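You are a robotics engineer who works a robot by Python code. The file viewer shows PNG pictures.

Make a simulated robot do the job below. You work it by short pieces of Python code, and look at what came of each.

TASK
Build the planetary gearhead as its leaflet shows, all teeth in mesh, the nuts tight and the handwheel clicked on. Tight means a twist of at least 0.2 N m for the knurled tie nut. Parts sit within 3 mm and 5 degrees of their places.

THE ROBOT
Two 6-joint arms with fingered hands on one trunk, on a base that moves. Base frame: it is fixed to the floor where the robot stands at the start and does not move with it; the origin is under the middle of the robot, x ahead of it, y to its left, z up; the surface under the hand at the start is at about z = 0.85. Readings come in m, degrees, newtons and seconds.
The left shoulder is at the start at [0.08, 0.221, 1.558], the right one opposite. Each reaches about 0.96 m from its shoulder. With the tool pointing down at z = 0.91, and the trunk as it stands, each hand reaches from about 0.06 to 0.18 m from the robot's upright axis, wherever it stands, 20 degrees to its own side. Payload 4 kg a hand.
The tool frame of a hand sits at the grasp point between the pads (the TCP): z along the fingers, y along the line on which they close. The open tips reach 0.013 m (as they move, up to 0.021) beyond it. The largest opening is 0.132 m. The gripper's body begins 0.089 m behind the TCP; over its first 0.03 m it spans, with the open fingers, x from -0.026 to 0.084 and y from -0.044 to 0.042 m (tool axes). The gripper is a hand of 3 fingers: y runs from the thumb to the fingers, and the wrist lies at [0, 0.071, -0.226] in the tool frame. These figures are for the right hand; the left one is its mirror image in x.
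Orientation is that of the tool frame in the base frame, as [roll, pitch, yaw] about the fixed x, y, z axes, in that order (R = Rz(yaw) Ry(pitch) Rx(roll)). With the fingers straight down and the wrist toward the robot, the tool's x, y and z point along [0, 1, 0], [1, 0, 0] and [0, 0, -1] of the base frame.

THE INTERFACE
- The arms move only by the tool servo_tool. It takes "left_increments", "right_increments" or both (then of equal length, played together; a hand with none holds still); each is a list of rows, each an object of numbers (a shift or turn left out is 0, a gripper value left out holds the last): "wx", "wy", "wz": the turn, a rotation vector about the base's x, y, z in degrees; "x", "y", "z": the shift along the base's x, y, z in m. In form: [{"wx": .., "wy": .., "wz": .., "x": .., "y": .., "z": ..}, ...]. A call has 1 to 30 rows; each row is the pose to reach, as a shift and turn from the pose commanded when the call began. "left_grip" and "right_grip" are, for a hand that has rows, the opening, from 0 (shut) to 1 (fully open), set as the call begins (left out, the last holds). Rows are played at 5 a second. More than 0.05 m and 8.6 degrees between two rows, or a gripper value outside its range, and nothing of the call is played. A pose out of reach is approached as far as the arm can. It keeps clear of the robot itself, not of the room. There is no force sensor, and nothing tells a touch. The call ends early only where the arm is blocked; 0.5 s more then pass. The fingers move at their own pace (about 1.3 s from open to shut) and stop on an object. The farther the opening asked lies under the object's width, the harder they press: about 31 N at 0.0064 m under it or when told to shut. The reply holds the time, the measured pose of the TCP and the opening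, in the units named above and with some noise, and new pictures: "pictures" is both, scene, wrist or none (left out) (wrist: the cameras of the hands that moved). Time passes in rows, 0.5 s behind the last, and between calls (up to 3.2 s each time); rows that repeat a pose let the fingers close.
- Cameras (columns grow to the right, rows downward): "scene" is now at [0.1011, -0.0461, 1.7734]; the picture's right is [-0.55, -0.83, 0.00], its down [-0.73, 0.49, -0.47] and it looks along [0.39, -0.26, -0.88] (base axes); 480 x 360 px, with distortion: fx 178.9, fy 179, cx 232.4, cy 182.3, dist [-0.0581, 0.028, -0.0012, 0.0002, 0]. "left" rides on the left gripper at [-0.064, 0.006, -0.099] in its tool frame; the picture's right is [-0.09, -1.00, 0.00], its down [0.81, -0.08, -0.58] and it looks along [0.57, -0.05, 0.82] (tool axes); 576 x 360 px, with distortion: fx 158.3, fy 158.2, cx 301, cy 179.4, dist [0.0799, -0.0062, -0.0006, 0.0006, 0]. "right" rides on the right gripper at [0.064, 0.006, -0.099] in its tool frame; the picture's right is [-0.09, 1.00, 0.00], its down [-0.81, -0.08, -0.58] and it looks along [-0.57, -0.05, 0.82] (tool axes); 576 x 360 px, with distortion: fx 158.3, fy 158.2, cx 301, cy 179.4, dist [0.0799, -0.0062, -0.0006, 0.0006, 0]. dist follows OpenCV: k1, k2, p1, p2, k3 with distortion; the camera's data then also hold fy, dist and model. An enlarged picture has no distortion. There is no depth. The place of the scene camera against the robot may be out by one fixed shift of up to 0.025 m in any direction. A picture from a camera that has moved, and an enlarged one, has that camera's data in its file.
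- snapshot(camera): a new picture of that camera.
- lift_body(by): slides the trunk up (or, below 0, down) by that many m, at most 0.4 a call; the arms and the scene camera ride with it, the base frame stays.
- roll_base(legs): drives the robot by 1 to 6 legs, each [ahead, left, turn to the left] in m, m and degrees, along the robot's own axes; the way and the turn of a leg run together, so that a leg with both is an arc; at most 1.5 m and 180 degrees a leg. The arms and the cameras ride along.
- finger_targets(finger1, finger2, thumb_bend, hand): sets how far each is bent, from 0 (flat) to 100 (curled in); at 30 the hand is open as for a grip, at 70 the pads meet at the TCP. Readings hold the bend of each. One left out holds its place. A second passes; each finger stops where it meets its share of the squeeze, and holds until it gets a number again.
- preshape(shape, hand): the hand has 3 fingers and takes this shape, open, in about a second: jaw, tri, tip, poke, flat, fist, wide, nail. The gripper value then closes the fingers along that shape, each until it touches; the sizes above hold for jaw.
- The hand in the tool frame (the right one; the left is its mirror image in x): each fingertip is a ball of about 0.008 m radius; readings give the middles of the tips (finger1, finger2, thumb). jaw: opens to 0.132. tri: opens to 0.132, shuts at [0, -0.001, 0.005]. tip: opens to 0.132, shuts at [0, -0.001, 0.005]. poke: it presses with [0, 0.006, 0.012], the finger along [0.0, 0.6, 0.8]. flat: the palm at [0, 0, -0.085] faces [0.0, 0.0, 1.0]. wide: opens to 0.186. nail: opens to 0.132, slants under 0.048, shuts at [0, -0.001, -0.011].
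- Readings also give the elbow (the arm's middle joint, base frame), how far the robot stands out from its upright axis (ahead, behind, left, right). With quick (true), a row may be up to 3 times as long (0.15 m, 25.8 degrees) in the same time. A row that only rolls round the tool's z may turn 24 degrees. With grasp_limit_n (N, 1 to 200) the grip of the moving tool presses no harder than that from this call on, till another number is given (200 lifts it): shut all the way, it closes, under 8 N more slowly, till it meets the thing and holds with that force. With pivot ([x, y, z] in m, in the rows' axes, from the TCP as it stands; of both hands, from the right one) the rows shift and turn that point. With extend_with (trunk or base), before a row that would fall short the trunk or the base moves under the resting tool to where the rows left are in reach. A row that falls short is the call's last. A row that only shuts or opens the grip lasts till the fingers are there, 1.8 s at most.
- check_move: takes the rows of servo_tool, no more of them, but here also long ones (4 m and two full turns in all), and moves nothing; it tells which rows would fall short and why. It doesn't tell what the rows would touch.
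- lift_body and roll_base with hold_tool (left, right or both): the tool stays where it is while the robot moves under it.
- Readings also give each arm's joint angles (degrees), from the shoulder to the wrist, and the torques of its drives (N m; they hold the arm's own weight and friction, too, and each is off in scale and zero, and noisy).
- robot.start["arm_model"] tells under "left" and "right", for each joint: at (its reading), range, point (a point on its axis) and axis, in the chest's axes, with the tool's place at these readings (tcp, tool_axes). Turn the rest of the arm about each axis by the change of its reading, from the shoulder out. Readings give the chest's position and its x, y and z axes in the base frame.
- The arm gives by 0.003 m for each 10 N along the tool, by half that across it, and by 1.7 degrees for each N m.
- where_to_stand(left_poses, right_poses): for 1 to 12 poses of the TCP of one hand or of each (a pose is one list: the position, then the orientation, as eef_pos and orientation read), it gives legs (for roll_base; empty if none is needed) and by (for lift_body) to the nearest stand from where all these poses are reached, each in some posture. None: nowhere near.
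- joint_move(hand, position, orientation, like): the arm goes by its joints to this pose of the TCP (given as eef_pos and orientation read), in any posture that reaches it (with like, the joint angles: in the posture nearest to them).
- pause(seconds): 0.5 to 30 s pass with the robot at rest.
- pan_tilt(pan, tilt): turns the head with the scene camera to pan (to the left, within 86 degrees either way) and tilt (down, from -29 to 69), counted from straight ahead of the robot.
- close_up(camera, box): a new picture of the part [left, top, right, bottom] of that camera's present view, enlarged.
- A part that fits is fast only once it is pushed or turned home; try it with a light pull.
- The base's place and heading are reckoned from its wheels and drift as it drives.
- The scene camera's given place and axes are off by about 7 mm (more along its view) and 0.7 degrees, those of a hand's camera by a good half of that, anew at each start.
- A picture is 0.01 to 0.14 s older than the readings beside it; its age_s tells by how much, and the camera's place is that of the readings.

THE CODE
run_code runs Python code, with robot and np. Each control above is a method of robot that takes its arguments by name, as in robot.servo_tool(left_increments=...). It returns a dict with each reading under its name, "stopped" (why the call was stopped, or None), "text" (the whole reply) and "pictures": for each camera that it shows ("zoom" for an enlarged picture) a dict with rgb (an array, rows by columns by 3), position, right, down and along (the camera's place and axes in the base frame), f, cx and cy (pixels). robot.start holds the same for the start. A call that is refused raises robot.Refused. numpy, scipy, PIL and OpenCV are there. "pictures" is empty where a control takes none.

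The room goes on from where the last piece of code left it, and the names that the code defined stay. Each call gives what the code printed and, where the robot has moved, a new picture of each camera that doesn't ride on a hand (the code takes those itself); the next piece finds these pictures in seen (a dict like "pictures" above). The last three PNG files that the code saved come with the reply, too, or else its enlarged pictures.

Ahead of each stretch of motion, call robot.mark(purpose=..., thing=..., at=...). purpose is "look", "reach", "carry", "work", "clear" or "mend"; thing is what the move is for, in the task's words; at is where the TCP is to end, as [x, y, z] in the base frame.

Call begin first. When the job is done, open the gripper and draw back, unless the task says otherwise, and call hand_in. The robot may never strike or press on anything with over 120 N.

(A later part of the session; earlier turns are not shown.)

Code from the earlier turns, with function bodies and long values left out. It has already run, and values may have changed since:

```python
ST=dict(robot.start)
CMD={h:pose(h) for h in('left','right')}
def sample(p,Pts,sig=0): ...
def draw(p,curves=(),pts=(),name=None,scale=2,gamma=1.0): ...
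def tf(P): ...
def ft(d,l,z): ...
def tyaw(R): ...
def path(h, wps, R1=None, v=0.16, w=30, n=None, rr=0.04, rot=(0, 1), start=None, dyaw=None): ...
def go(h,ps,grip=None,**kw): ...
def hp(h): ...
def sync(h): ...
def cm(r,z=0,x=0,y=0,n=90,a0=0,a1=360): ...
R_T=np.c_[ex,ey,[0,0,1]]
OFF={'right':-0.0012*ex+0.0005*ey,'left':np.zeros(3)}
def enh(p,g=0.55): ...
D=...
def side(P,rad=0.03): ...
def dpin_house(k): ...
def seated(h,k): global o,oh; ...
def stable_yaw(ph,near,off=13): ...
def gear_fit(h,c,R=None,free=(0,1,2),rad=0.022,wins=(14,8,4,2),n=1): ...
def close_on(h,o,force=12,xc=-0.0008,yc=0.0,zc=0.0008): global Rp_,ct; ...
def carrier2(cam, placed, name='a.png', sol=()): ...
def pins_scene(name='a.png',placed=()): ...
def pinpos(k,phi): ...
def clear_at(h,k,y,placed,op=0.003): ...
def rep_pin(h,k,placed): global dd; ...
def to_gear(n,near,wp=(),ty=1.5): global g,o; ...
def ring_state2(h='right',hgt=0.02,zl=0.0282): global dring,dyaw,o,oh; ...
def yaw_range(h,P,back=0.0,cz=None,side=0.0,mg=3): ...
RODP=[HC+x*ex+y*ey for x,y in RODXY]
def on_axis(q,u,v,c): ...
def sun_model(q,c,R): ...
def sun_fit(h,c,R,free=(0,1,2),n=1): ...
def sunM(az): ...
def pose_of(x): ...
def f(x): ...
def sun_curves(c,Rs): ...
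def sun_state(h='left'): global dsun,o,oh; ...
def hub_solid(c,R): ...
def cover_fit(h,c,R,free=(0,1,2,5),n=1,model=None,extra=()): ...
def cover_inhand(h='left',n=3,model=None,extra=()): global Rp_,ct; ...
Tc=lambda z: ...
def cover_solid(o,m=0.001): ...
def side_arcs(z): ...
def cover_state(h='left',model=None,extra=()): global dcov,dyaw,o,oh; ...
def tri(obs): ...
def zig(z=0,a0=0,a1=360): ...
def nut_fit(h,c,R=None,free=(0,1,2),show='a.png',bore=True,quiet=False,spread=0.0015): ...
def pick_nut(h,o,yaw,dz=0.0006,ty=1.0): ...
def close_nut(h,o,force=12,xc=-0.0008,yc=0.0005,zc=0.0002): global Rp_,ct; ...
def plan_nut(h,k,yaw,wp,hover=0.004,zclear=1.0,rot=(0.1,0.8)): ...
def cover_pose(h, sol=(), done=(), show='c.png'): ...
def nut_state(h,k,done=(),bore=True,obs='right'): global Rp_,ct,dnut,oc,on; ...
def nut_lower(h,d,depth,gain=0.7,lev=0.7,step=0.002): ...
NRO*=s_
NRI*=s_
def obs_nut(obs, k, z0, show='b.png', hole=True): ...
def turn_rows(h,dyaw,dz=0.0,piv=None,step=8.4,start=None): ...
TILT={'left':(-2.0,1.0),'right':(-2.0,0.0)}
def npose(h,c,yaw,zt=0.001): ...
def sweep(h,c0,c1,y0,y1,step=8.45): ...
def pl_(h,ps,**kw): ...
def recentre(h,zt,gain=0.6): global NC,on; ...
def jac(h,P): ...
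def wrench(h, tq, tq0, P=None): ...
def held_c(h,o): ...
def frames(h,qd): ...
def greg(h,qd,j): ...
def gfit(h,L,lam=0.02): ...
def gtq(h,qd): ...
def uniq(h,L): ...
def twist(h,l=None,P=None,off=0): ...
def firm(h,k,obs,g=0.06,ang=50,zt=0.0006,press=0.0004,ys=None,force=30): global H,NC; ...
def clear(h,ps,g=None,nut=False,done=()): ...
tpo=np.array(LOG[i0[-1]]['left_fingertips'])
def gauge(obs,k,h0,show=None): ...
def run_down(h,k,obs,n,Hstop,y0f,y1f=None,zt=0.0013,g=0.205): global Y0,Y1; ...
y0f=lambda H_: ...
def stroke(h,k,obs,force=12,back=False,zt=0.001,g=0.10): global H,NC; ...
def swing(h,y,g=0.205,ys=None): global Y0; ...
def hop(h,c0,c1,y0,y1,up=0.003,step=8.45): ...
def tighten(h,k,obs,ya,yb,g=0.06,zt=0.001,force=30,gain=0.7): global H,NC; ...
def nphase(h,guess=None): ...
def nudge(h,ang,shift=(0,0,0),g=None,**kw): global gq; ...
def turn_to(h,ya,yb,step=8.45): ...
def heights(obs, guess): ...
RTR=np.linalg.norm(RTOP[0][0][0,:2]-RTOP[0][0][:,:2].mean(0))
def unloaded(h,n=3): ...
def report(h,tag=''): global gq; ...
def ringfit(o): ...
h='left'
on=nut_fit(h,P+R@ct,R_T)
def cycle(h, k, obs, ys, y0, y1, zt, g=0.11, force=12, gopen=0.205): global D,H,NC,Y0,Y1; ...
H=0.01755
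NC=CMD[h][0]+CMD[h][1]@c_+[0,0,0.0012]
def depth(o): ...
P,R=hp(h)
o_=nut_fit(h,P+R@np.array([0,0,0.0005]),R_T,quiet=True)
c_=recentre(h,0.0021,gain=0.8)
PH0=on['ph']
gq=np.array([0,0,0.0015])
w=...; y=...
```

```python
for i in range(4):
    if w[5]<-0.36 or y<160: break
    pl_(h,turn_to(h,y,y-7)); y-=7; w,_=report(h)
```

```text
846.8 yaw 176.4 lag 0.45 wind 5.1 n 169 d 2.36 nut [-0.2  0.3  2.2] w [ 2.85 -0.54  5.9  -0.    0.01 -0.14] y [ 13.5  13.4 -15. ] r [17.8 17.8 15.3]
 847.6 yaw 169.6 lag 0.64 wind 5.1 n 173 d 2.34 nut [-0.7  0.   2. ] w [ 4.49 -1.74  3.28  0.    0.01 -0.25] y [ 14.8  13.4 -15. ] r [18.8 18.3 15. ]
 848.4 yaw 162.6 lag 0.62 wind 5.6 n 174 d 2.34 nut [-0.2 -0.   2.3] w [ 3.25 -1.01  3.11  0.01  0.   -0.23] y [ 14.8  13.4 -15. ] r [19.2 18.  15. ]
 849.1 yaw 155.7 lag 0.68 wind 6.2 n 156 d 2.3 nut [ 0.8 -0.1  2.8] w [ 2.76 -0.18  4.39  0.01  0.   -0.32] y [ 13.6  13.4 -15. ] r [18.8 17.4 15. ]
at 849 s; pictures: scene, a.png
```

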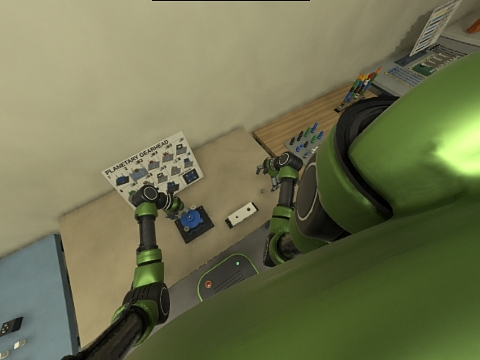

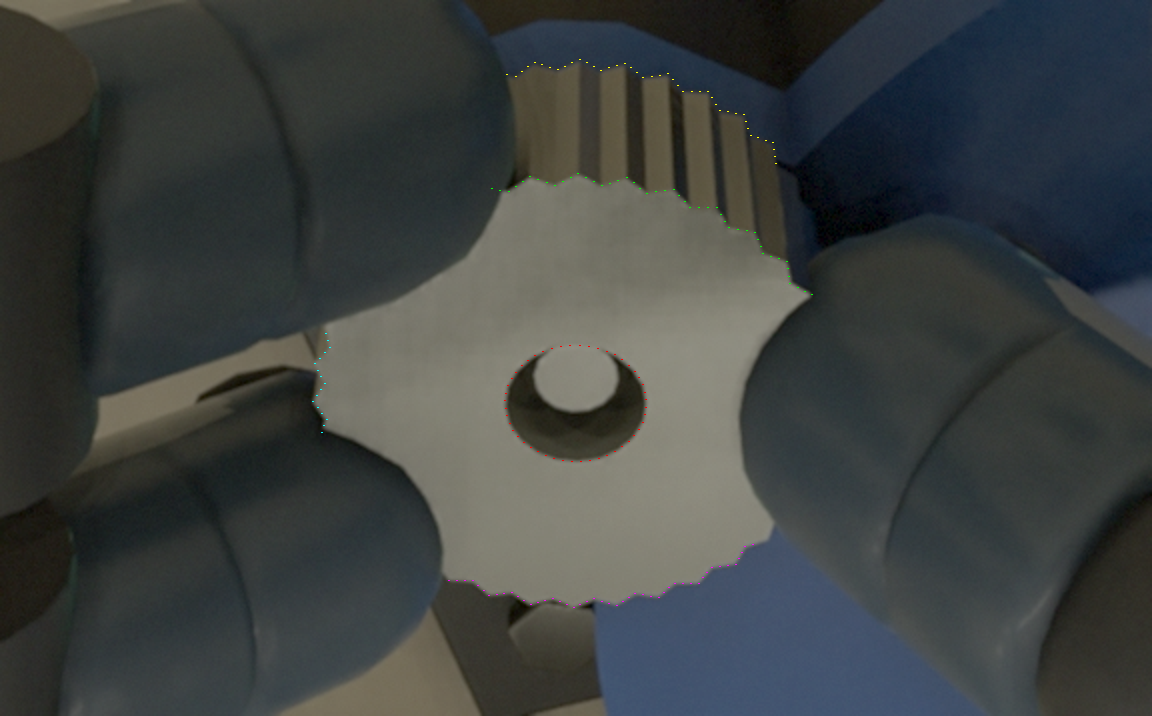

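```python
pl_(h,[npose(h,NC,y)]+turn_to(h,y,y-4),grip=0.05,grasp_limit_n=32); y-=4; w,_=report(h)
pl_(h,turn_to(h,y,y-4)); y-=4; w,_=report(h); gauge('right',0,H,'b.png')
```

```text
850.0 yaw 151.9 lag 0.94 wind -0.3 n 152 d 2.34 nut [ 1.  -0.3  2.8] w [ 2.73  0.3   3.63  0.01  0.   -0.36] y [ 13.6  14.  -15. ] r [19.1 18.4 14.8]
 850.7 yaw 147.8 lag 0.77 wind 3.1 n 141 d 2.32 nut [ 1.  -0.3  2.7] w [ 3.36  0.47  4.13  0.    0.01 -0.39] y [ 11.9  14.  -15. ] r [18.3 18.4 14.7]
at 851 s; pictures: scene, a.png, b.png
```

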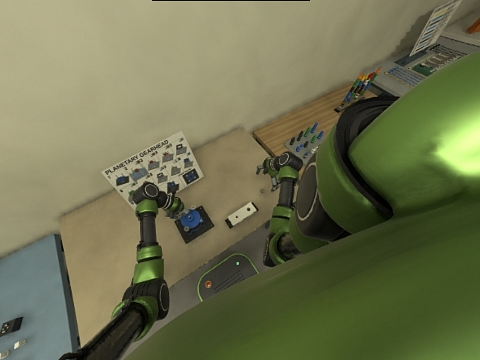

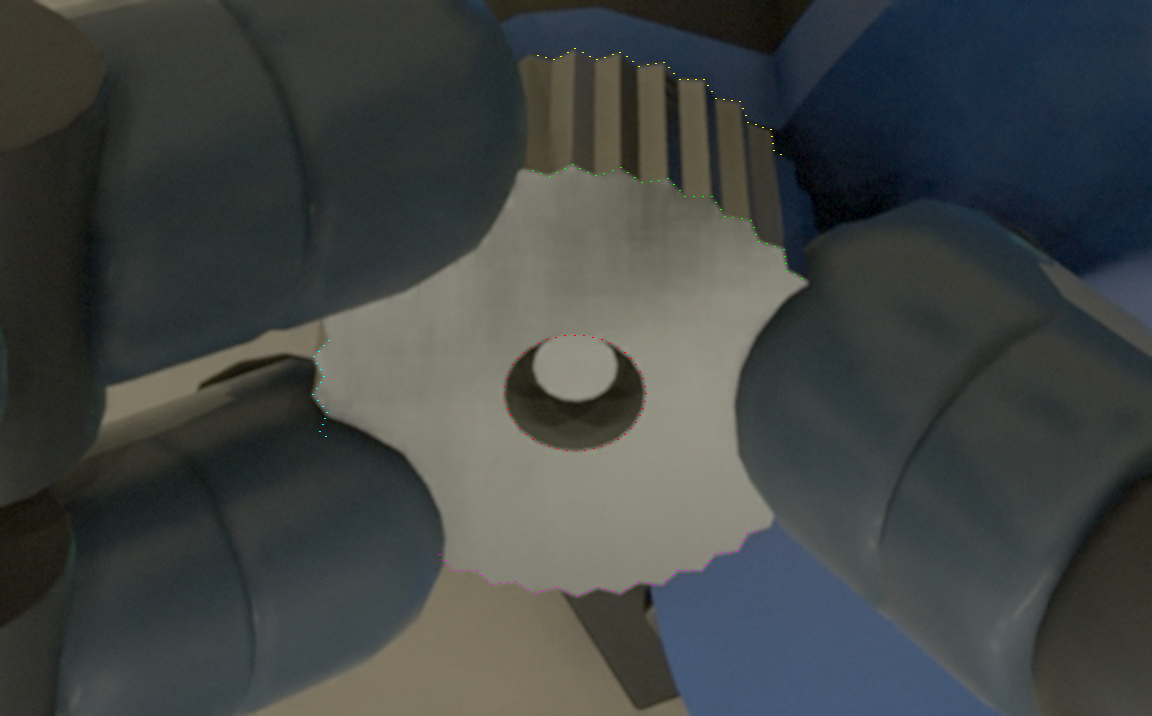

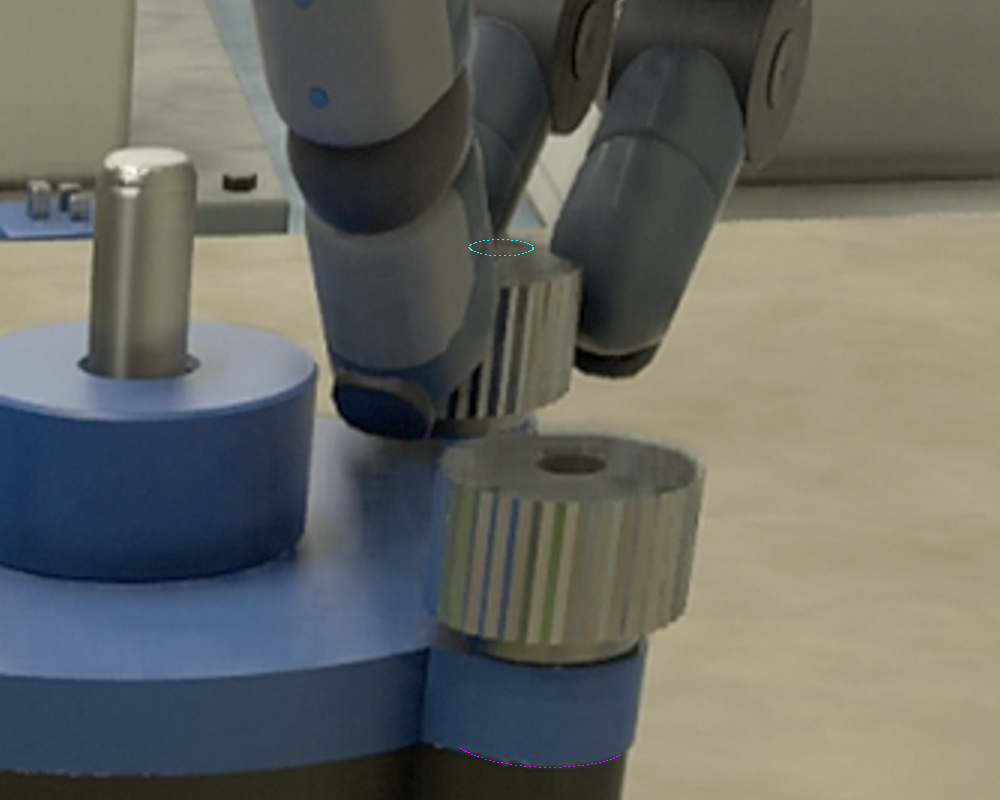

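```python
for k in (3,1):
    try:
        o_=nut_fit('left',RODP[k]+[0.0,0,0.0687],R_T,spread=0.002,show='a.png' if k==3 else 'c.png'); print(k,depth(o_),o_['ph'])
    except Exception as e: print(k,e)
```

```text
nut [636.06, -264.14, 966.14] tilt(d,l) [0. 0.] yaw 10.19 n 270/330 rms 0.38 | in tool [-3.976e+01 -6.457e+01  5.000e-02] axis [1.38 1.2 ]
tip r 81.2 z -1.6; tip r 94.5 z -0.4; tip r 63.4 z -1.4; 
3 2.34 0.18749887530373854
nut [559.4, -187.97, 965.62] tilt(d,l) [0. 0.] yaw 7.64 n 254/330 rms 0.39 | in tool [ 65.67 -41.09   3.6 ] axis [1.38 1.2 ]
tip r 94.5 z -1.1; tip r 76.5 z 0.1; tip r 70.9 z -0.8; 
1 2.36 7.635085033084568
at 851 s; pictures: a.png, c.png
```

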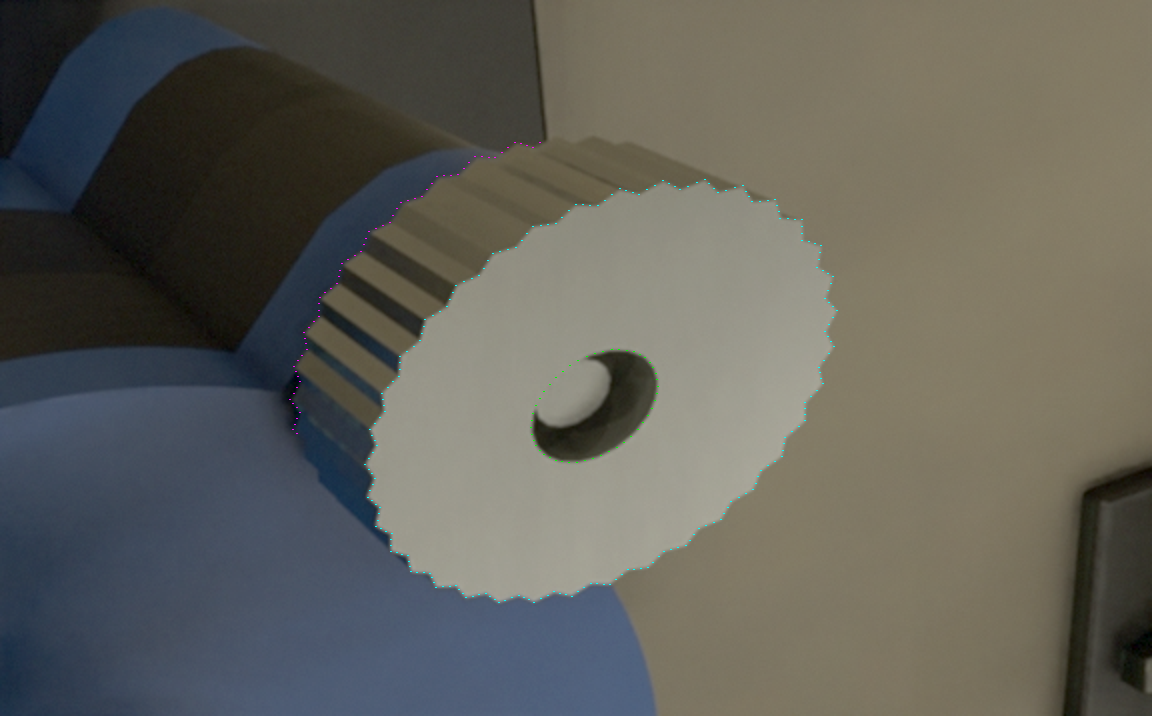

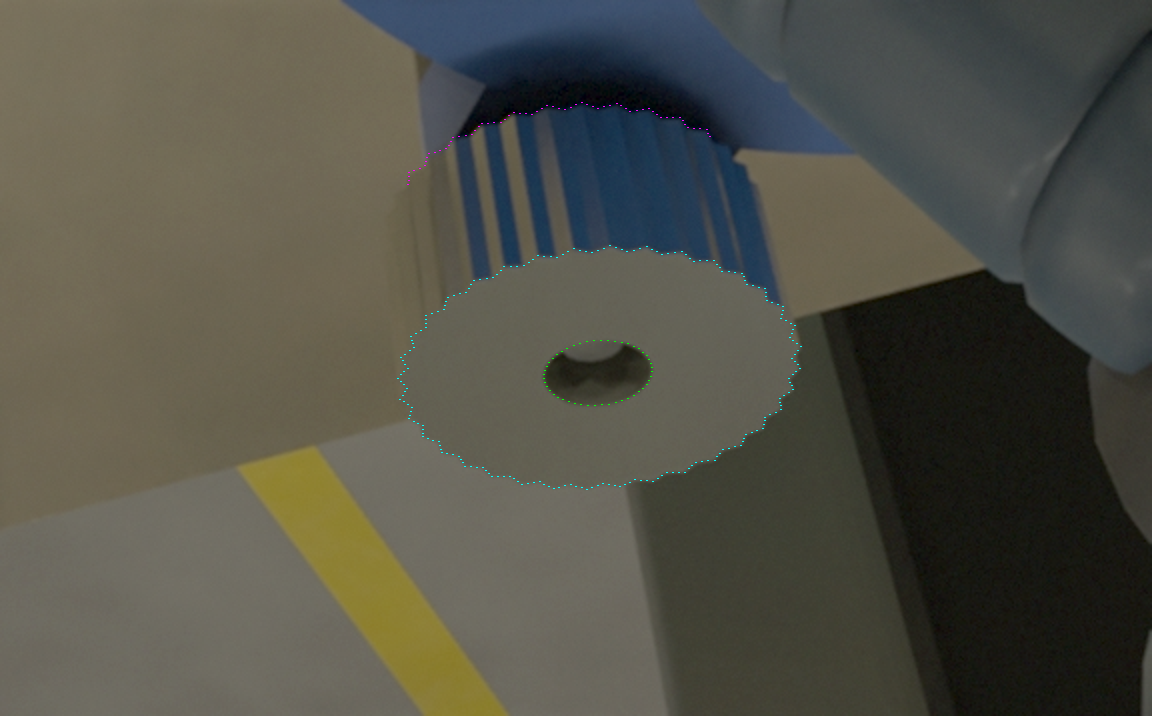

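```python
def phase_scan(o):
    q=o['p']; out=[]; a=np.radians(np.arange(0,360,1.0)); 
    f=lambda r:sample(q,o['c']+np.c_[r*np.cos(a),r*np.sin(a),0*a]@R_T.T).sum(-1)
    I=f((NRO+NRI)/2); Ii=f(NRI-0.0004); Io=f(NRO+0.0004); s=(I-(Ii+Io)/2)*np.sign(Ii-Io)*(np.abs(Ii-Io)>12)
    for a0 in range(0,360,60):
        m=(np.degrees(a)>=a0)&(np.degrees(a)<a0+60); z=(s[m]*np.exp(36j*a[m])).sum(); out.append((a0,round(float(np.degrees(np.angle(z))/36%10),1),int(abs(z))))
    return out
print(phase_scan(o_)); 
im=draw(enh(o_['p'],0.6),o_['curves'],scale=4); W,Hh=im.size; im.crop((W//2-500,Hh//2-330,W//2+550,Hh//2+330)).save('a.png')
o3,_,_=nphase('left',gq); print(o3['ph'],phase_scan(o3))
```

```text
[(0, 7.5, 126), (60, 7.3, 271), (120, 7.4, 415), (180, 7.6, 878), (240, 7.7, 667), (300, 7.5, 785)]
4.476390573159676 [(0, 5.2, 700), (60, 4.7, 471), (120, 4.5, 1491), (180, 4.6, 925), (240, 4.8, 1128), (300, 4.6, 1149)]
at 851 s; pictures: a.png
```

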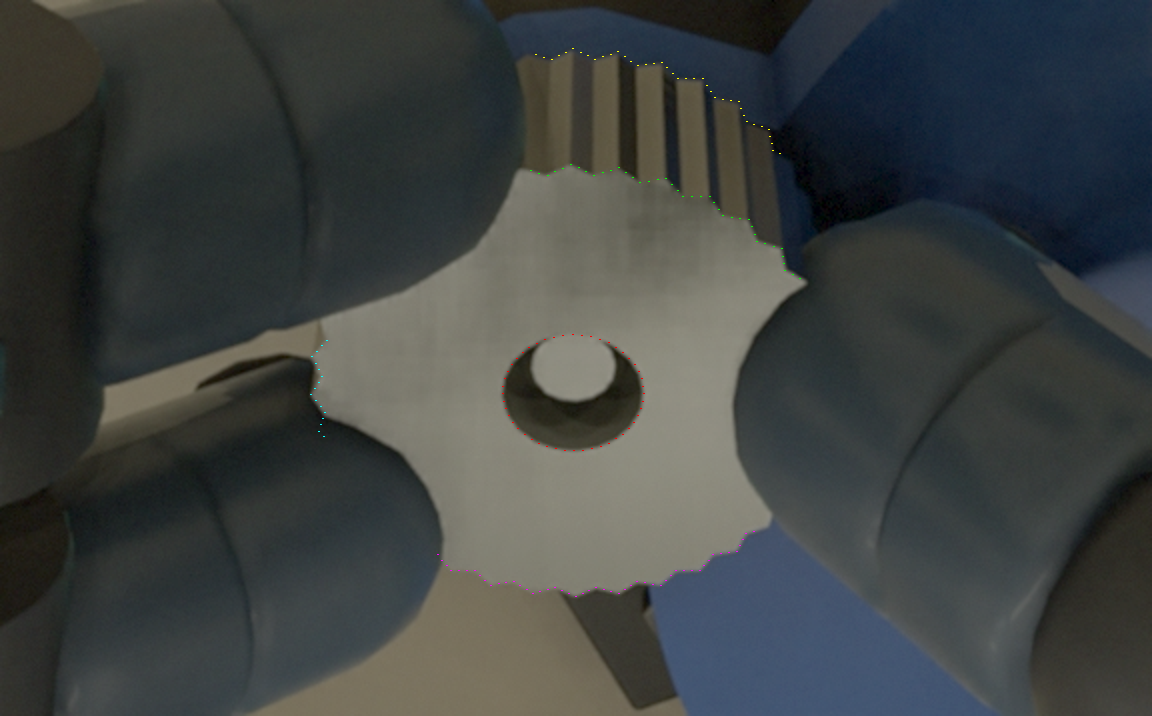

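```python
robot.mark(purpose='clear',thing='knurled tie nut (third)',at=(CMD[h][0]+[0,0,0.025]).tolist())
P,R=CMD[h]; pl_(h,[(P,R),(P+[0,0,0.002],R),(P+[0,0,0.01],R),(P+[0,0,0.02],R),(P+[0,0,0.024],R)],grip=0.2)
def allnuts(h,ks=(0,1,3)):
    for k in ks:
        try:
            o_=nut_fit(h,RODP[k]+OFF[h]+[0.0,0,0.0687],R_T,spread=0.002,quiet=True,show='a.png' if k==ks[0] else None); print(ST['time'],k,'depth',depth(o_),'ph %.2f'%o_['ph'],o_['n'],tf(o_['c']).round(1))
        except Exception as e: print(k,e)
allnuts(h)
```

```text
853.0 0 depth 2.52 ph 5.25 259 [ 635.9 -187.4  966.4]
853.0 1 depth 2.54 ph 7.62 257 [ 559.2 -187.3  965.8]
853.0 3 depth 2.52 ph 0.23 270 [ 635.9 -263.4  966.3]
at 853 s; pictures: scene, a.png
```

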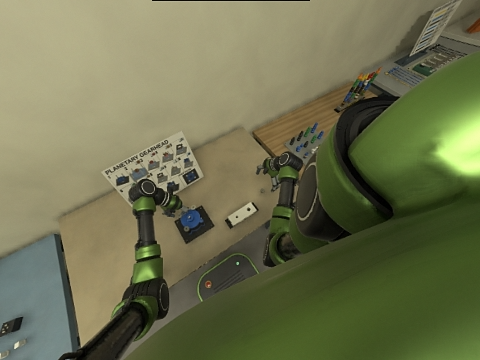

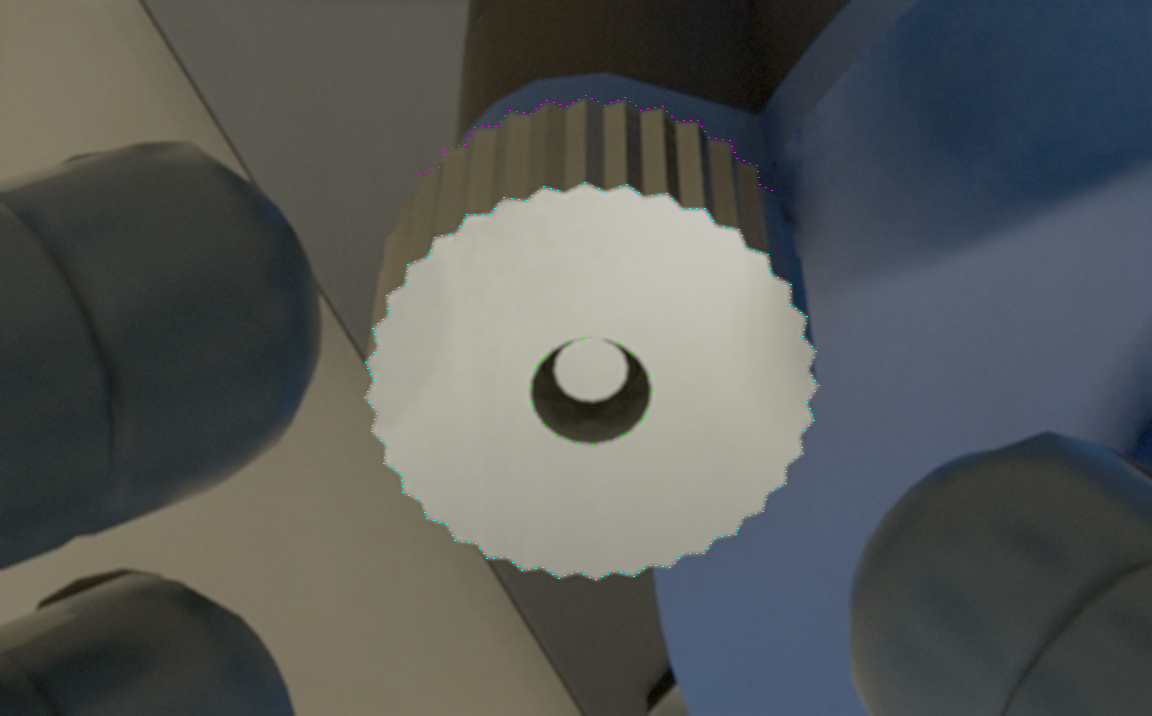

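```python
sync(h); P0,R0=CMD[h]; NC=ft(635.9,-263.4,966.3)+[0,0,0.0011]; T,R=npose(h,NC,178)
ps=path(h,[np.r_[P0[:2],1.003],np.r_[T[:2],1.003],T],R,v=0.09,w=30,rr=0.02,rot=(0.05,0.7)); ps=ps+[ps[-1]]
clear(h,ps,tpo,done=(0,1,3)); print([ (tf(p).round(0).tolist(),round(tyaw(R_)%360)) for p,R_ in ps])
```

```text
12 shaft 12.7 hub 3.0 rods [np.float64(17.4), np.float64(53.3), np.float64(56.8), np.float64(3.5)] body 1.5 wheel 239.3 leaf 178.9 (9.5, 5.8) (np.float64(0.013211615340293224), np.float64(5.740274160114261))
[([638.0, -187.0, 995.0], 147), ([638.0, -191.0, 1001.0], 149), ([638.0, -203.0, 1003.0], 154), ([637.0, -216.0, 1003.0], 160), ([637.0, -229.0, 1003.0], 166), ([637.0, -243.0, 1003.0], 171), ([636.0, -255.0, 1000.0], 177), ([636.0, -263.0, 990.0], 178), ([636.0, -263.0, 978.0], 178), ([636.0, -263.0, 971.0], 178), ([636.0, -263.0, 968.0], 178), ([636.0, -263.0, 968.0], 178)]
at 853 s; pictures: none, as the robot has not moved
```

```python
robot.mark(purpose='reach',thing='knurled tie nut (first), to check that it is tight',at=T.tolist())
go(h,ps,grip=0.225); y=178
c_=recentre(h,0.0022,gain=0.8); PH0=on['ph']; print((c_*1e3).round(1),PH0,depth(on),twist(h).round(2)); gauge('right',3,0.0138,'b.png')
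```

```text
rows 12 margin (9.5, 5.8) step [0.013 5.74 ]
left t 856.2 pos [ 0.5124 -0.4562  0.9663] ori [179.0, -0.9, 159.2] err mm [-3.1 -0.1 -2.1] deg [-0.04 -0.09  0.2 ] open 0.0298
[-2.7  0.3  1.1] 0.27503332629457417 2.6 [ 0.2  -0.41 -0.94  0.01 -0.    0.01]
at 856 s; pictures: scene, a.png, b.png
```

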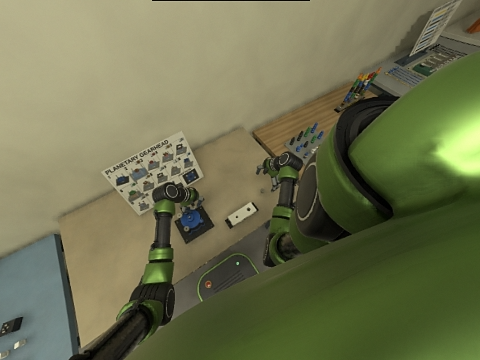

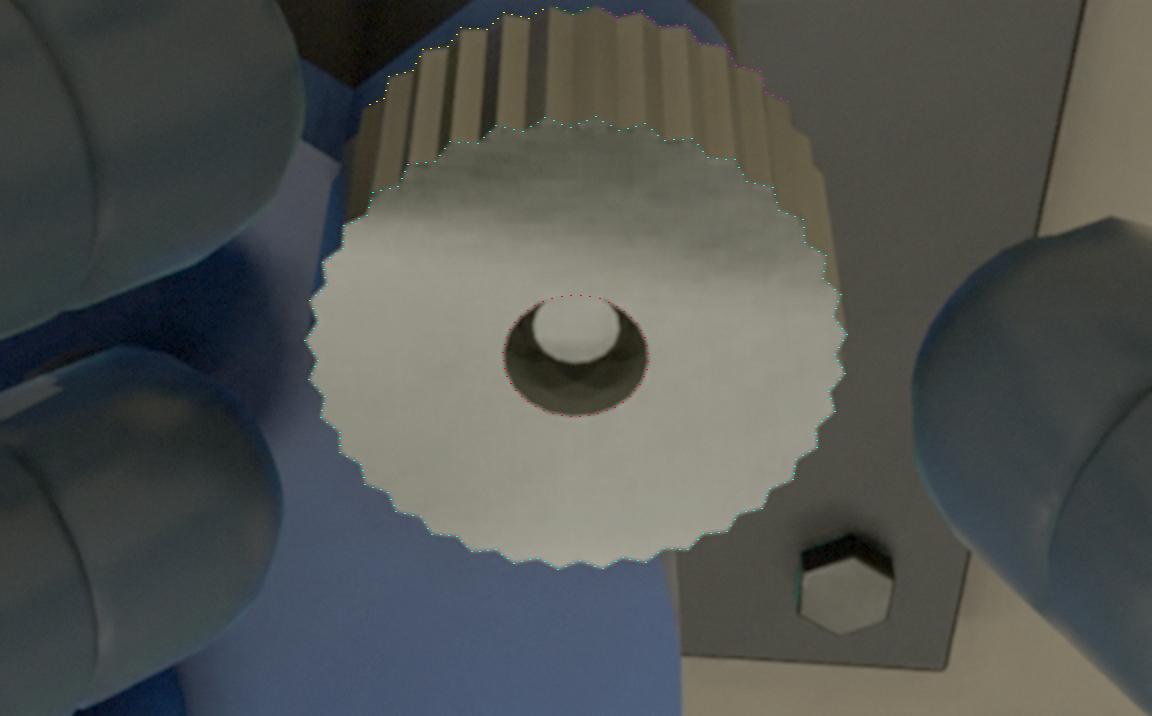

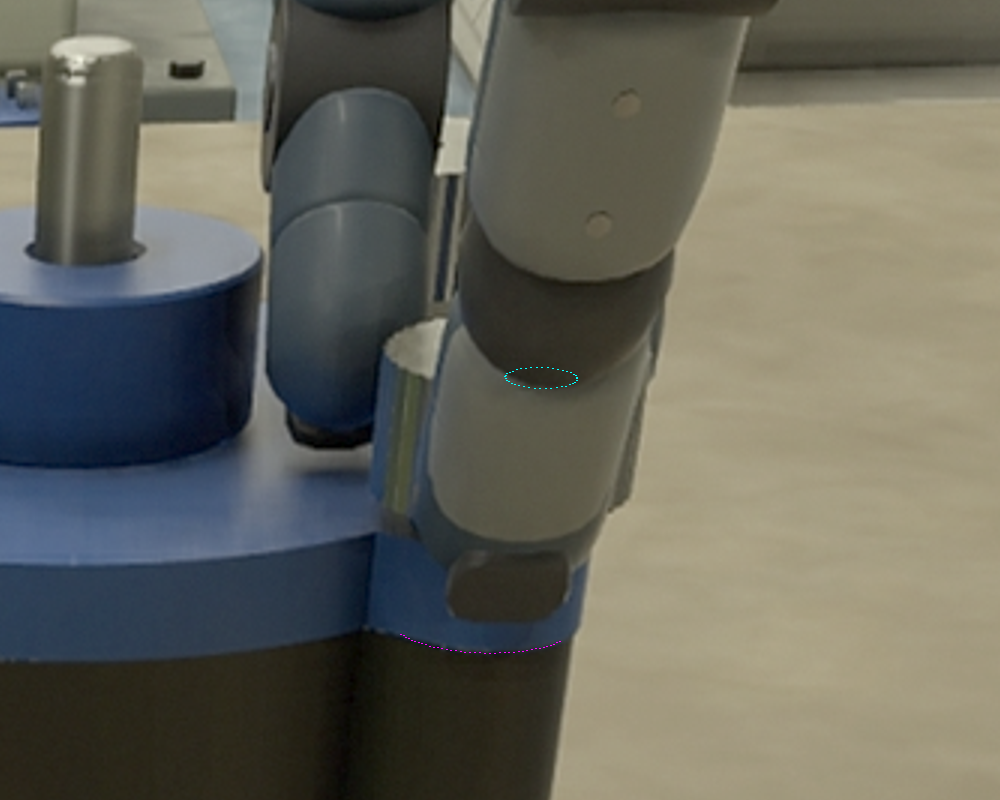

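```python
NC=NC+CMD[h][1]@np.array([-0.0004,0,0]); pl_(h,[npose(h,NC,y)]*2); c_=recentre(h,0.0022,gain=0.5); print((c_*1e3).round(1),on['ph'])
robot.mark(purpose='work',thing='knurled tie nut (first): tighten',at=CMD[h][0].tolist()); gq=np.array([0,0,0.0018])
def snug(h,y,ymin,target=-0.375):
    pl_(h,[npose(h,NC,y)]*2+turn_to(h,y,y-6),grip=0.105,grasp_limit_n=16); y-=6; w,_=report(h)
    pl_(h,turn_to(h,y,y-5),grip=0.08,grasp_limit_n=24); y-=5; w,_=report(h)
    if w[5]>target: pl_(h,turn_to(h,y,y-4),grip=0.05,grasp_limit_n=32); y-=4; w,_=report(h)
    for i in range(3):
        tp=np.array(ST[h+'_fingertips'])
        if w[5]<target or y-4<ymin or tp[:2,1].min()<0.0105: break
        pl_(h,turn_to(h,y,y-4)); y-=4; w,_=report(h)
    return y,w
y,w=snug(h,y,130); gauge('right',3,0.0138,'b.png')
```

```text
[-0.  -0.8  1.3] 0.21253647131266362
 858.8 yaw 172.3 lag 0.27 wind 0.2 n 194 d 2.36 nut [0.2 0.4 1.6] w [ 1.89  0.29  2.49  0.01  0.01 -0.13] y [ 14.4  16.  -17.4] r [19.1 19.1 17.8]
 859.5 yaw 167.3 lag 0.31 wind 0.5 n 187 d 2.38 nut [0.  0.2 1.5] w [ 2.69  0.5   2.84 -0.    0.01 -0.19] y [ 14.4  15.  -17.4] r [19.2 19.2 17.6]
 860.2 yaw 163.3 lag 0.26 wind 0.9 n 186 d 2.36 nut [0.2 0.3 1.4] w [ 1.   -0.1   3.63 -0.    0.01 -0.23] y [ 14.9  15.  -15.6] r [19.4 19.  15.9]
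 861.4 yaw 159.5 lag 0.52 wind 1.2 n 176 d 2.36 nut [0.4 0.5 1.5] w [ 1.54  1.13  6.59 -0.    0.01 -0.24] y [ 14.9  15.  -15.6] r [19.4 18.8 16.1]
 862.0 yaw 155.6 lag 0.62 wind 2.8 n 169 d 2.36 nut [0.9 0.3 1.8] w [ 2.01  1.63  6.08  0.    0.01 -0.31] y [ 13.1  15.  -15.6] r [18.1 18.6 15.9]
 862.7 yaw 151.5 lag 0.46 wind 6.3 n 170 d 2.36 nut [0.9 0.2 1.8] w [ 2.19  2.51  6.42  0.01  0.01 -0.31] y [ 13.1  15.  -15.6] r [18.2 18.6 15.8]
at 863 s; pictures: scene, a.png, b.png
```

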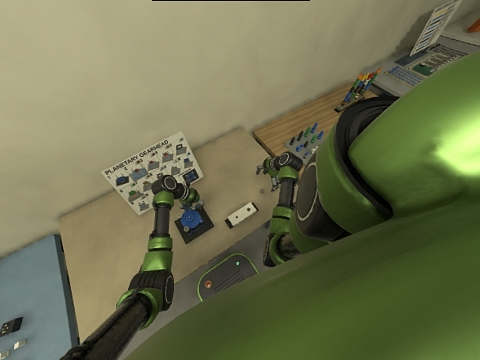

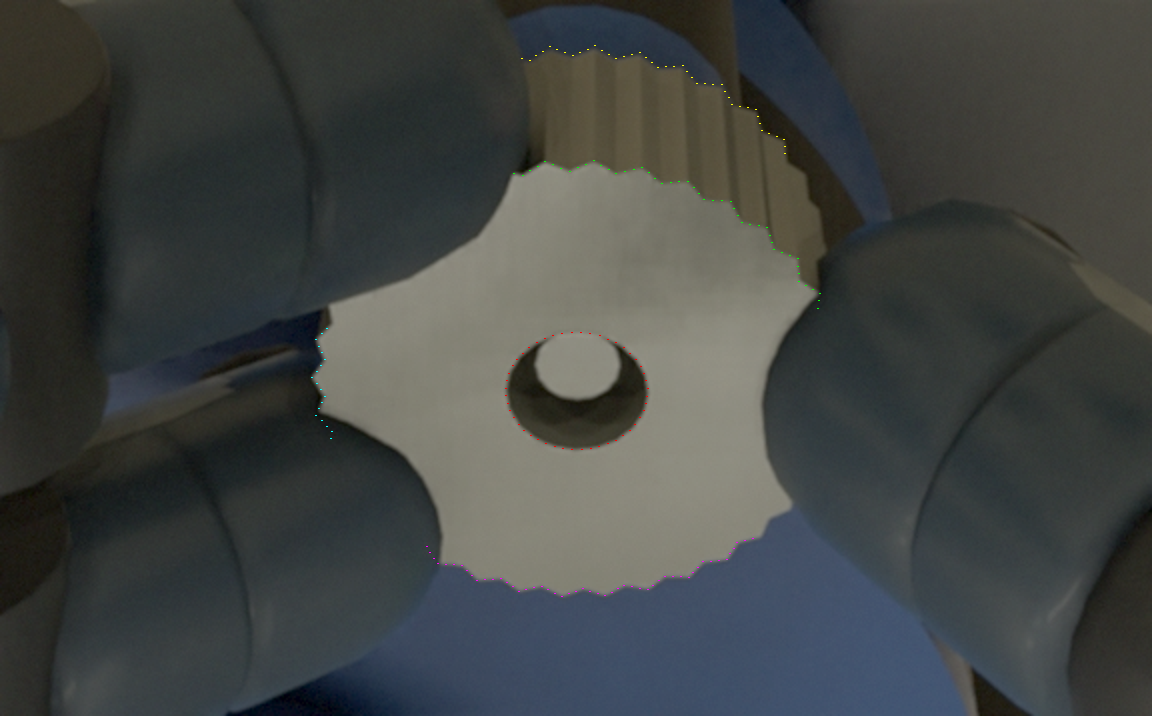

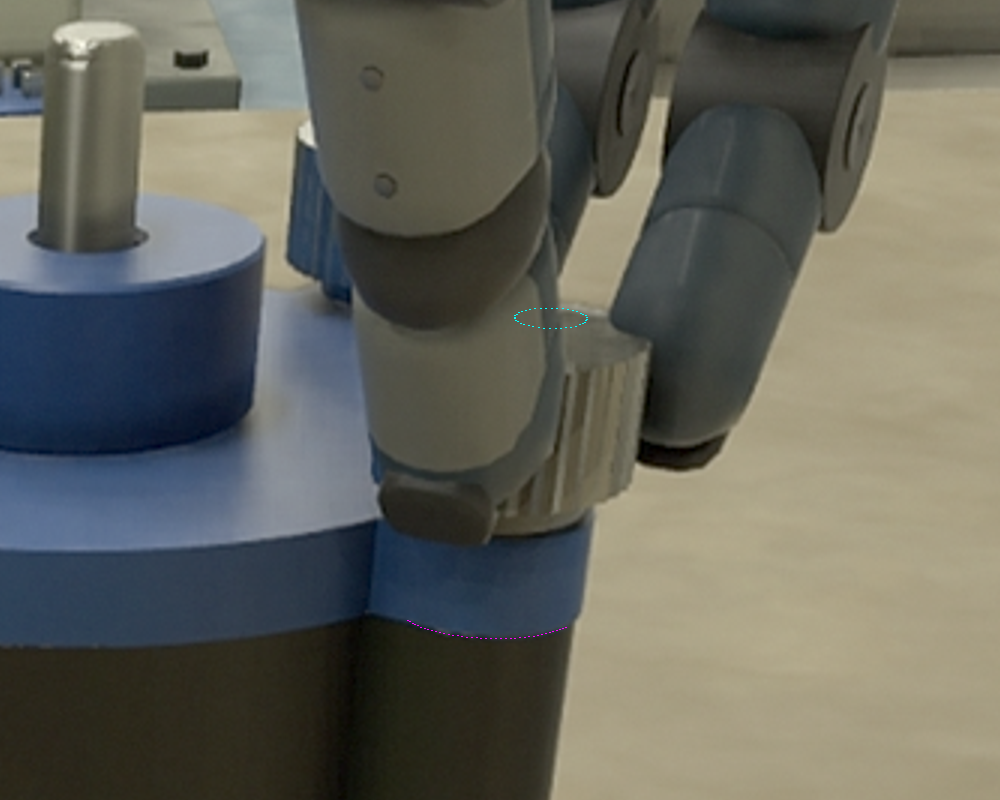

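```python
for i in range(4):
    pl_(h,turn_to(h,y,y-5)); y-=5; w,_=report(h); tp=np.array(ST[h+'_fingertips'])
    if w[5]<-0.385 or tp[:2,1].min()<0.0105: break
```

```text
863.5 yaw 146.7 lag 0.69 wind -0.4 n 155 d 2.36 nut [ 1.3 -0.1  2.1] w [ 2.73  2.28  6.18  0.01 -0.   -0.37] y [ 11.6  15.  -15.6] r [17.7 18.7 15.5]
 864.2 yaw 141.7 lag 0.69 wind 3.5 n 154 d 2.34 nut [ 1.5 -0.   2.4] w [ 2.48  0.67  5.96  0.01 -0.   -0.42] y [ 11.6  15.  -15.6] r [17.8 18.5 15.6]
at 864 s; pictures: scene, a.png
```

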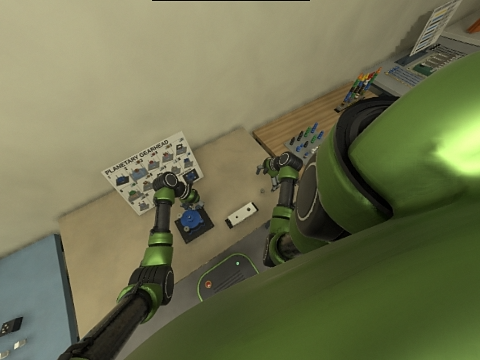

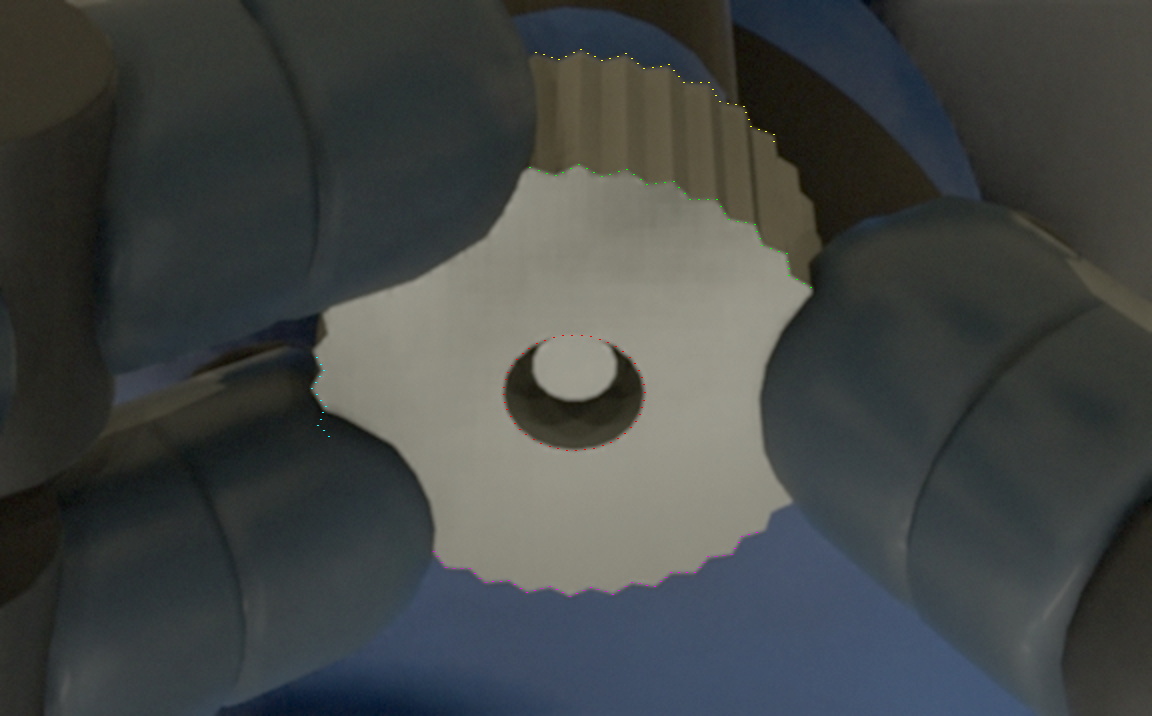

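```python
P0,R0=CMD[h]; NC=ft(559.6,-187.5,965.8)+[0,0,0.0016]; T,R=npose(h,NC,178)
ps=[CMD[h]]+path(h,[np.r_[P0[:2],1.010],np.r_[T[:2],1.010],T],R,v=0.1,w=30,rr=0.018,rot=(0.2,0.75)); ps=ps+[ps[-1]]
clear(h,ps[2:],tpo,done=(0,1,3)); print([ (tf(p).round(0).tolist(),round(tyaw(R_)%360)) for p,R_ in ps])
robot.mark(purpose='reach',thing='knurled tie nut (second), to check that it is tight',at=T.tolist())
go(h,ps,grip=0.225); y=178
c_=recentre(h,0.0022,gain=0.8); PH0=on['ph']; print((c_*1e3).round(1),PH0,depth(on),twist(h).round(2)); allnuts(h,(1,3,0))
```

```text
15 shaft 17.3 hub 13.4 rods [np.float64(29.9), np.float64(3.1), np.float64(27.5), np.float64(4.1)] body 1.5 wheel 183.7 leaf 179.1 (11.9, 5.2) (np.float64(0.015821970099555605), np.float64(5.979797979797988))
[([638.0, -264.0, 970.0], 141), ([638.0, -264.0, 972.0], 141), ([638.0, -264.0, 978.0], 141), ([638.0, -264.0, 989.0], 141), ([637.0, -262.0, 1003.0], 141), ([627.0, -253.0, 1010.0], 146), ([616.0, -242.0, 1010.0], 152), ([604.0, -231.0, 1010.0], 158), ([593.0, -220.0, 1010.0], 164), ([582.0, -209.0, 1010.0], 170), ([570.0, -198.0, 1010.0], 176), ([561.0, -189.0, 1002.0], 178), ([560.0, -188.0, 987.0], 178), ([560.0, -188.0, 977.0], 178), ([560.0, -188.0, 971.0], 178), ([560.0, -188.0, 968.0], 178), ([560.0, -188.0, 968.0], 178)]
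rows 17 margin (11.9, 5.2) step [0.016 5.98 ]
left t 869.2 pos [ 0.465  -0.3605  0.9675] ori [178.9, -1.0, 159.1] err mm [-3.1 -1.  -0.9] deg [ 0.09 -0.04  0.1 ] open 0.0294
[-2.8  0.3  2. ] 7.631664315769058 2.54 [ 0.25 -0.34 -1.34  0.   -0.    0.01]
869.2 1 depth 2.56 ph 7.67 249 [ 560.6 -188.6  965.9]
869.2 3 depth 2.54 ph 7.64 234 [ 637.  -264.8  965.7]
869.2 0 depth 2.46 ph 5.32 200 [ 636.8 -188.4  966.5]
at 869 s; pictures: scene, a.png
```

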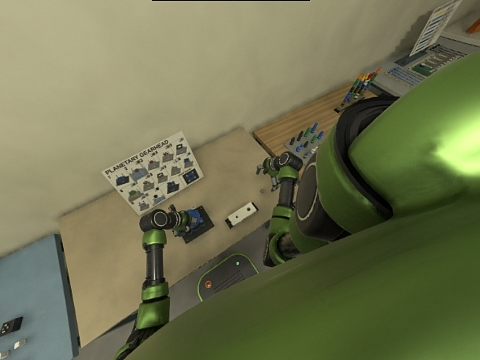

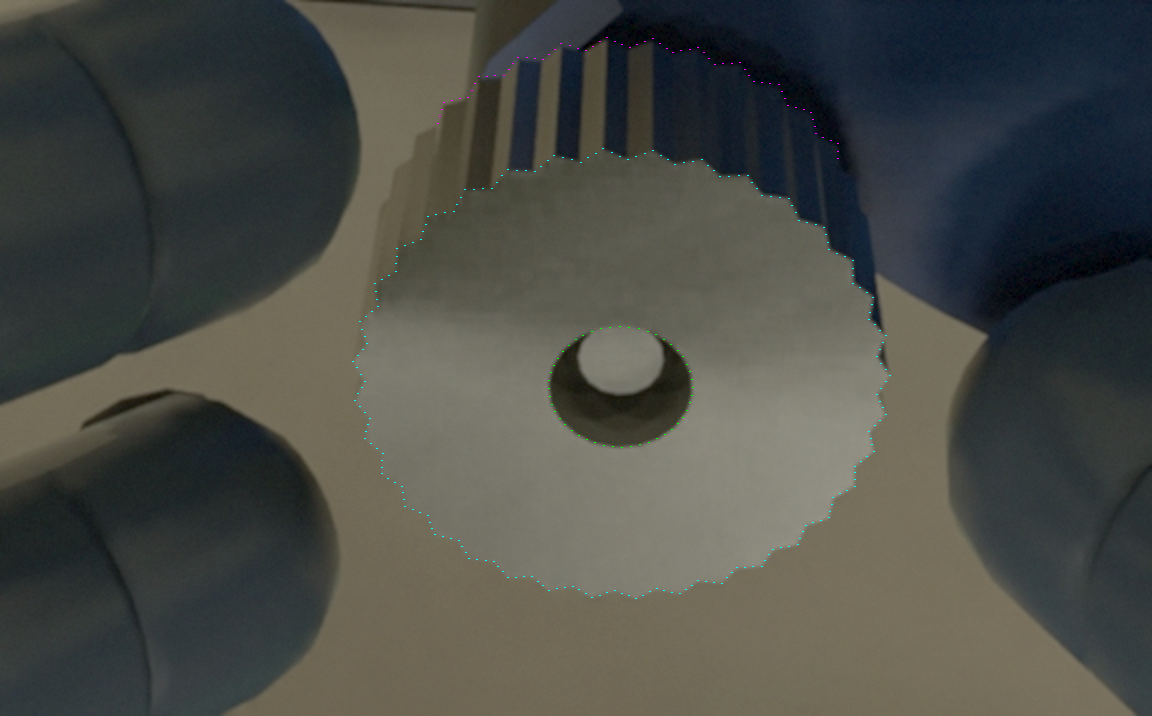

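```python
NC=NC+CMD[h][1]@np.array([-0.0006,0,0]); pl_(h,[npose(h,NC,y)]*2); c_=recentre(h,0.0022,gain=0.4); print((c_*1e3).round(1),on['ph'])
robot.mark(purpose='work',thing='knurled tie nut (second): tighten',at=CMD[h][0].tolist()); gq=np.array([0,0,0.0018])
y,w=snug(h,y,130); gauge('right',1,0.0138,'b.png')
```

```text
[0.5 1.2 1.2] 7.5793632078533
 871.6 yaw 172.3 lag 0.35 wind 8.0 n 161 d 2.34 nut [1.5 0.7 1. ] w [-1.18  2.95  2.8  -0.    0.01 -0.21] y [ 13.6  14.6 -14.7] r [18.3 17.4 15.4]
 872.4 yaw 167.7 lag 0.74 wind -0.7 n 155 d 2.34 nut [1.7 0.4 0.7] w [ 1.89  2.65  3.14  0.    0.01 -0.33] y [ 12.5  15.1 -14.7] r [18.4 17.9 15.2]
 873.1 yaw 163.5 lag 0.48 wind 3.4 n 154 d 2.32 nut [1.6 0.7 0.6] w [ 1.12  4.75  4.98  0.01 -0.01 -0.38] y [ 12.5  15.1 -14.7] r [18.2 17.7 15.5]
at 873 s; pictures: scene, a.png, b.png
```

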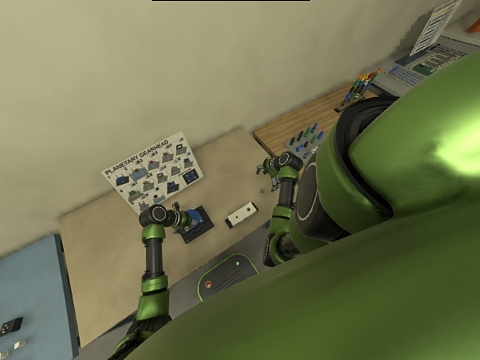

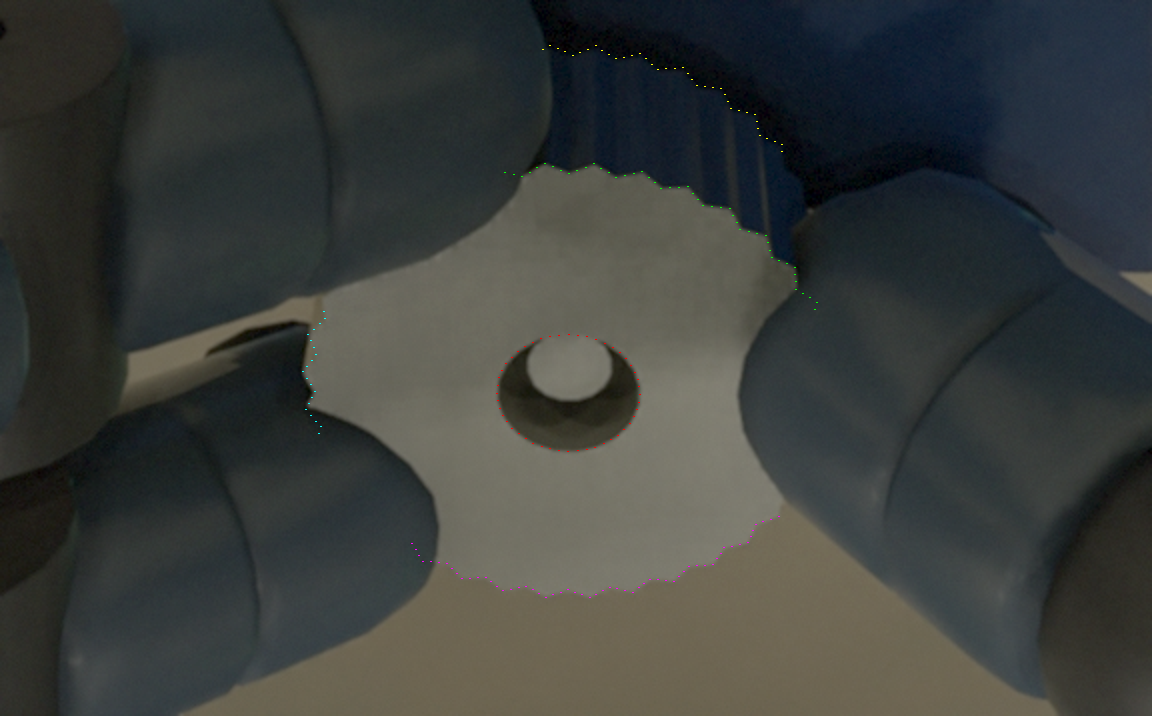

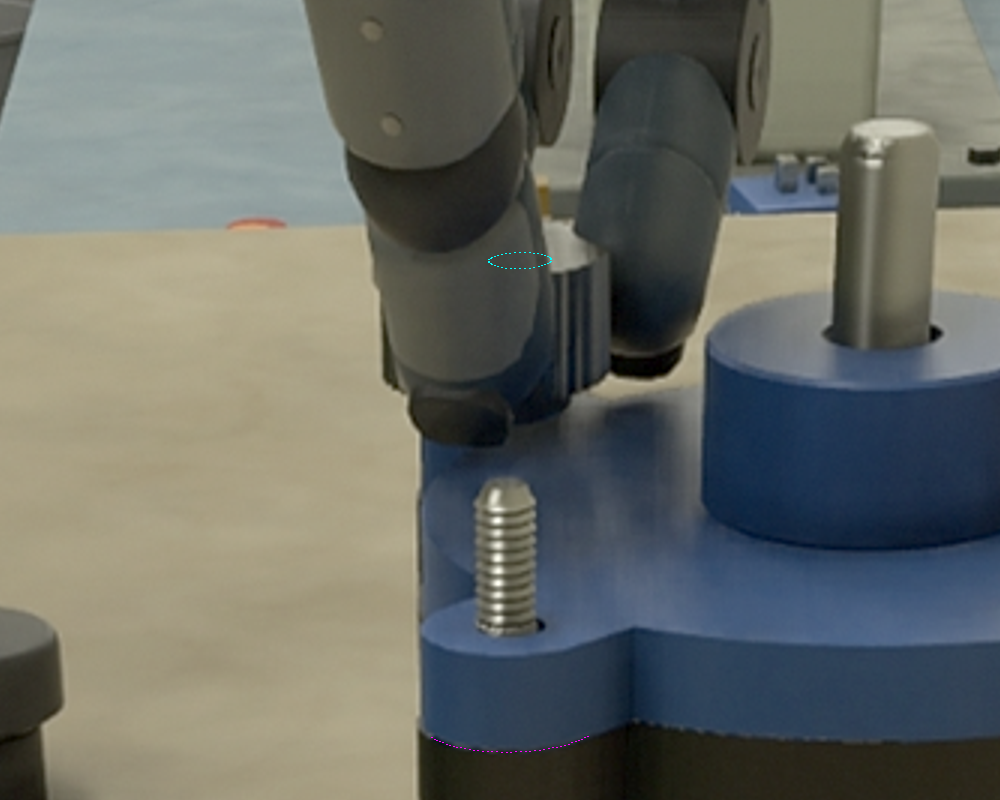

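```python
pl_(h,turn_to(h,y,y-4.5)); y-=4.5; w,o1=report(h); print(o1['ph'])
robot.mark(purpose='clear',thing='knurled tie nut (second)',at=(CMD[h][0]+[0,0,0.025]).tolist())
P,R=CMD[h]; pl_(h,[(P,R),(P,R),(P+[0,0,0.002],R),(P+[0,0,0.01],R),(P+[0,0,0.02],R),(P+[0,0,0.025],R)],grip=0.22); allnuts(h,(1,3,0))
```

```text
873.8 yaw 159.1 lag 0.61 wind 7.5 n 157 d 2.32 nut [1.7 0.7 0.7] w [ 0.41  4.96  3.74  0.    0.   -0.42] y [ 12.5  15.1 -14.7] r [18.2 17.7 15.4]
0.1289354760081858
876.4 1 depth 2.48 ph 0.93 269 [ 560.1 -188.9  965.8]
876.4 3 depth 0.0 ph 7.79 87 [ 636.2 -265.2  965.6]
876.4 0 depth 2.56 ph 6.15 265 [ 636.2 -189.   966.3]
at 876 s; pictures: scene, a.png
```

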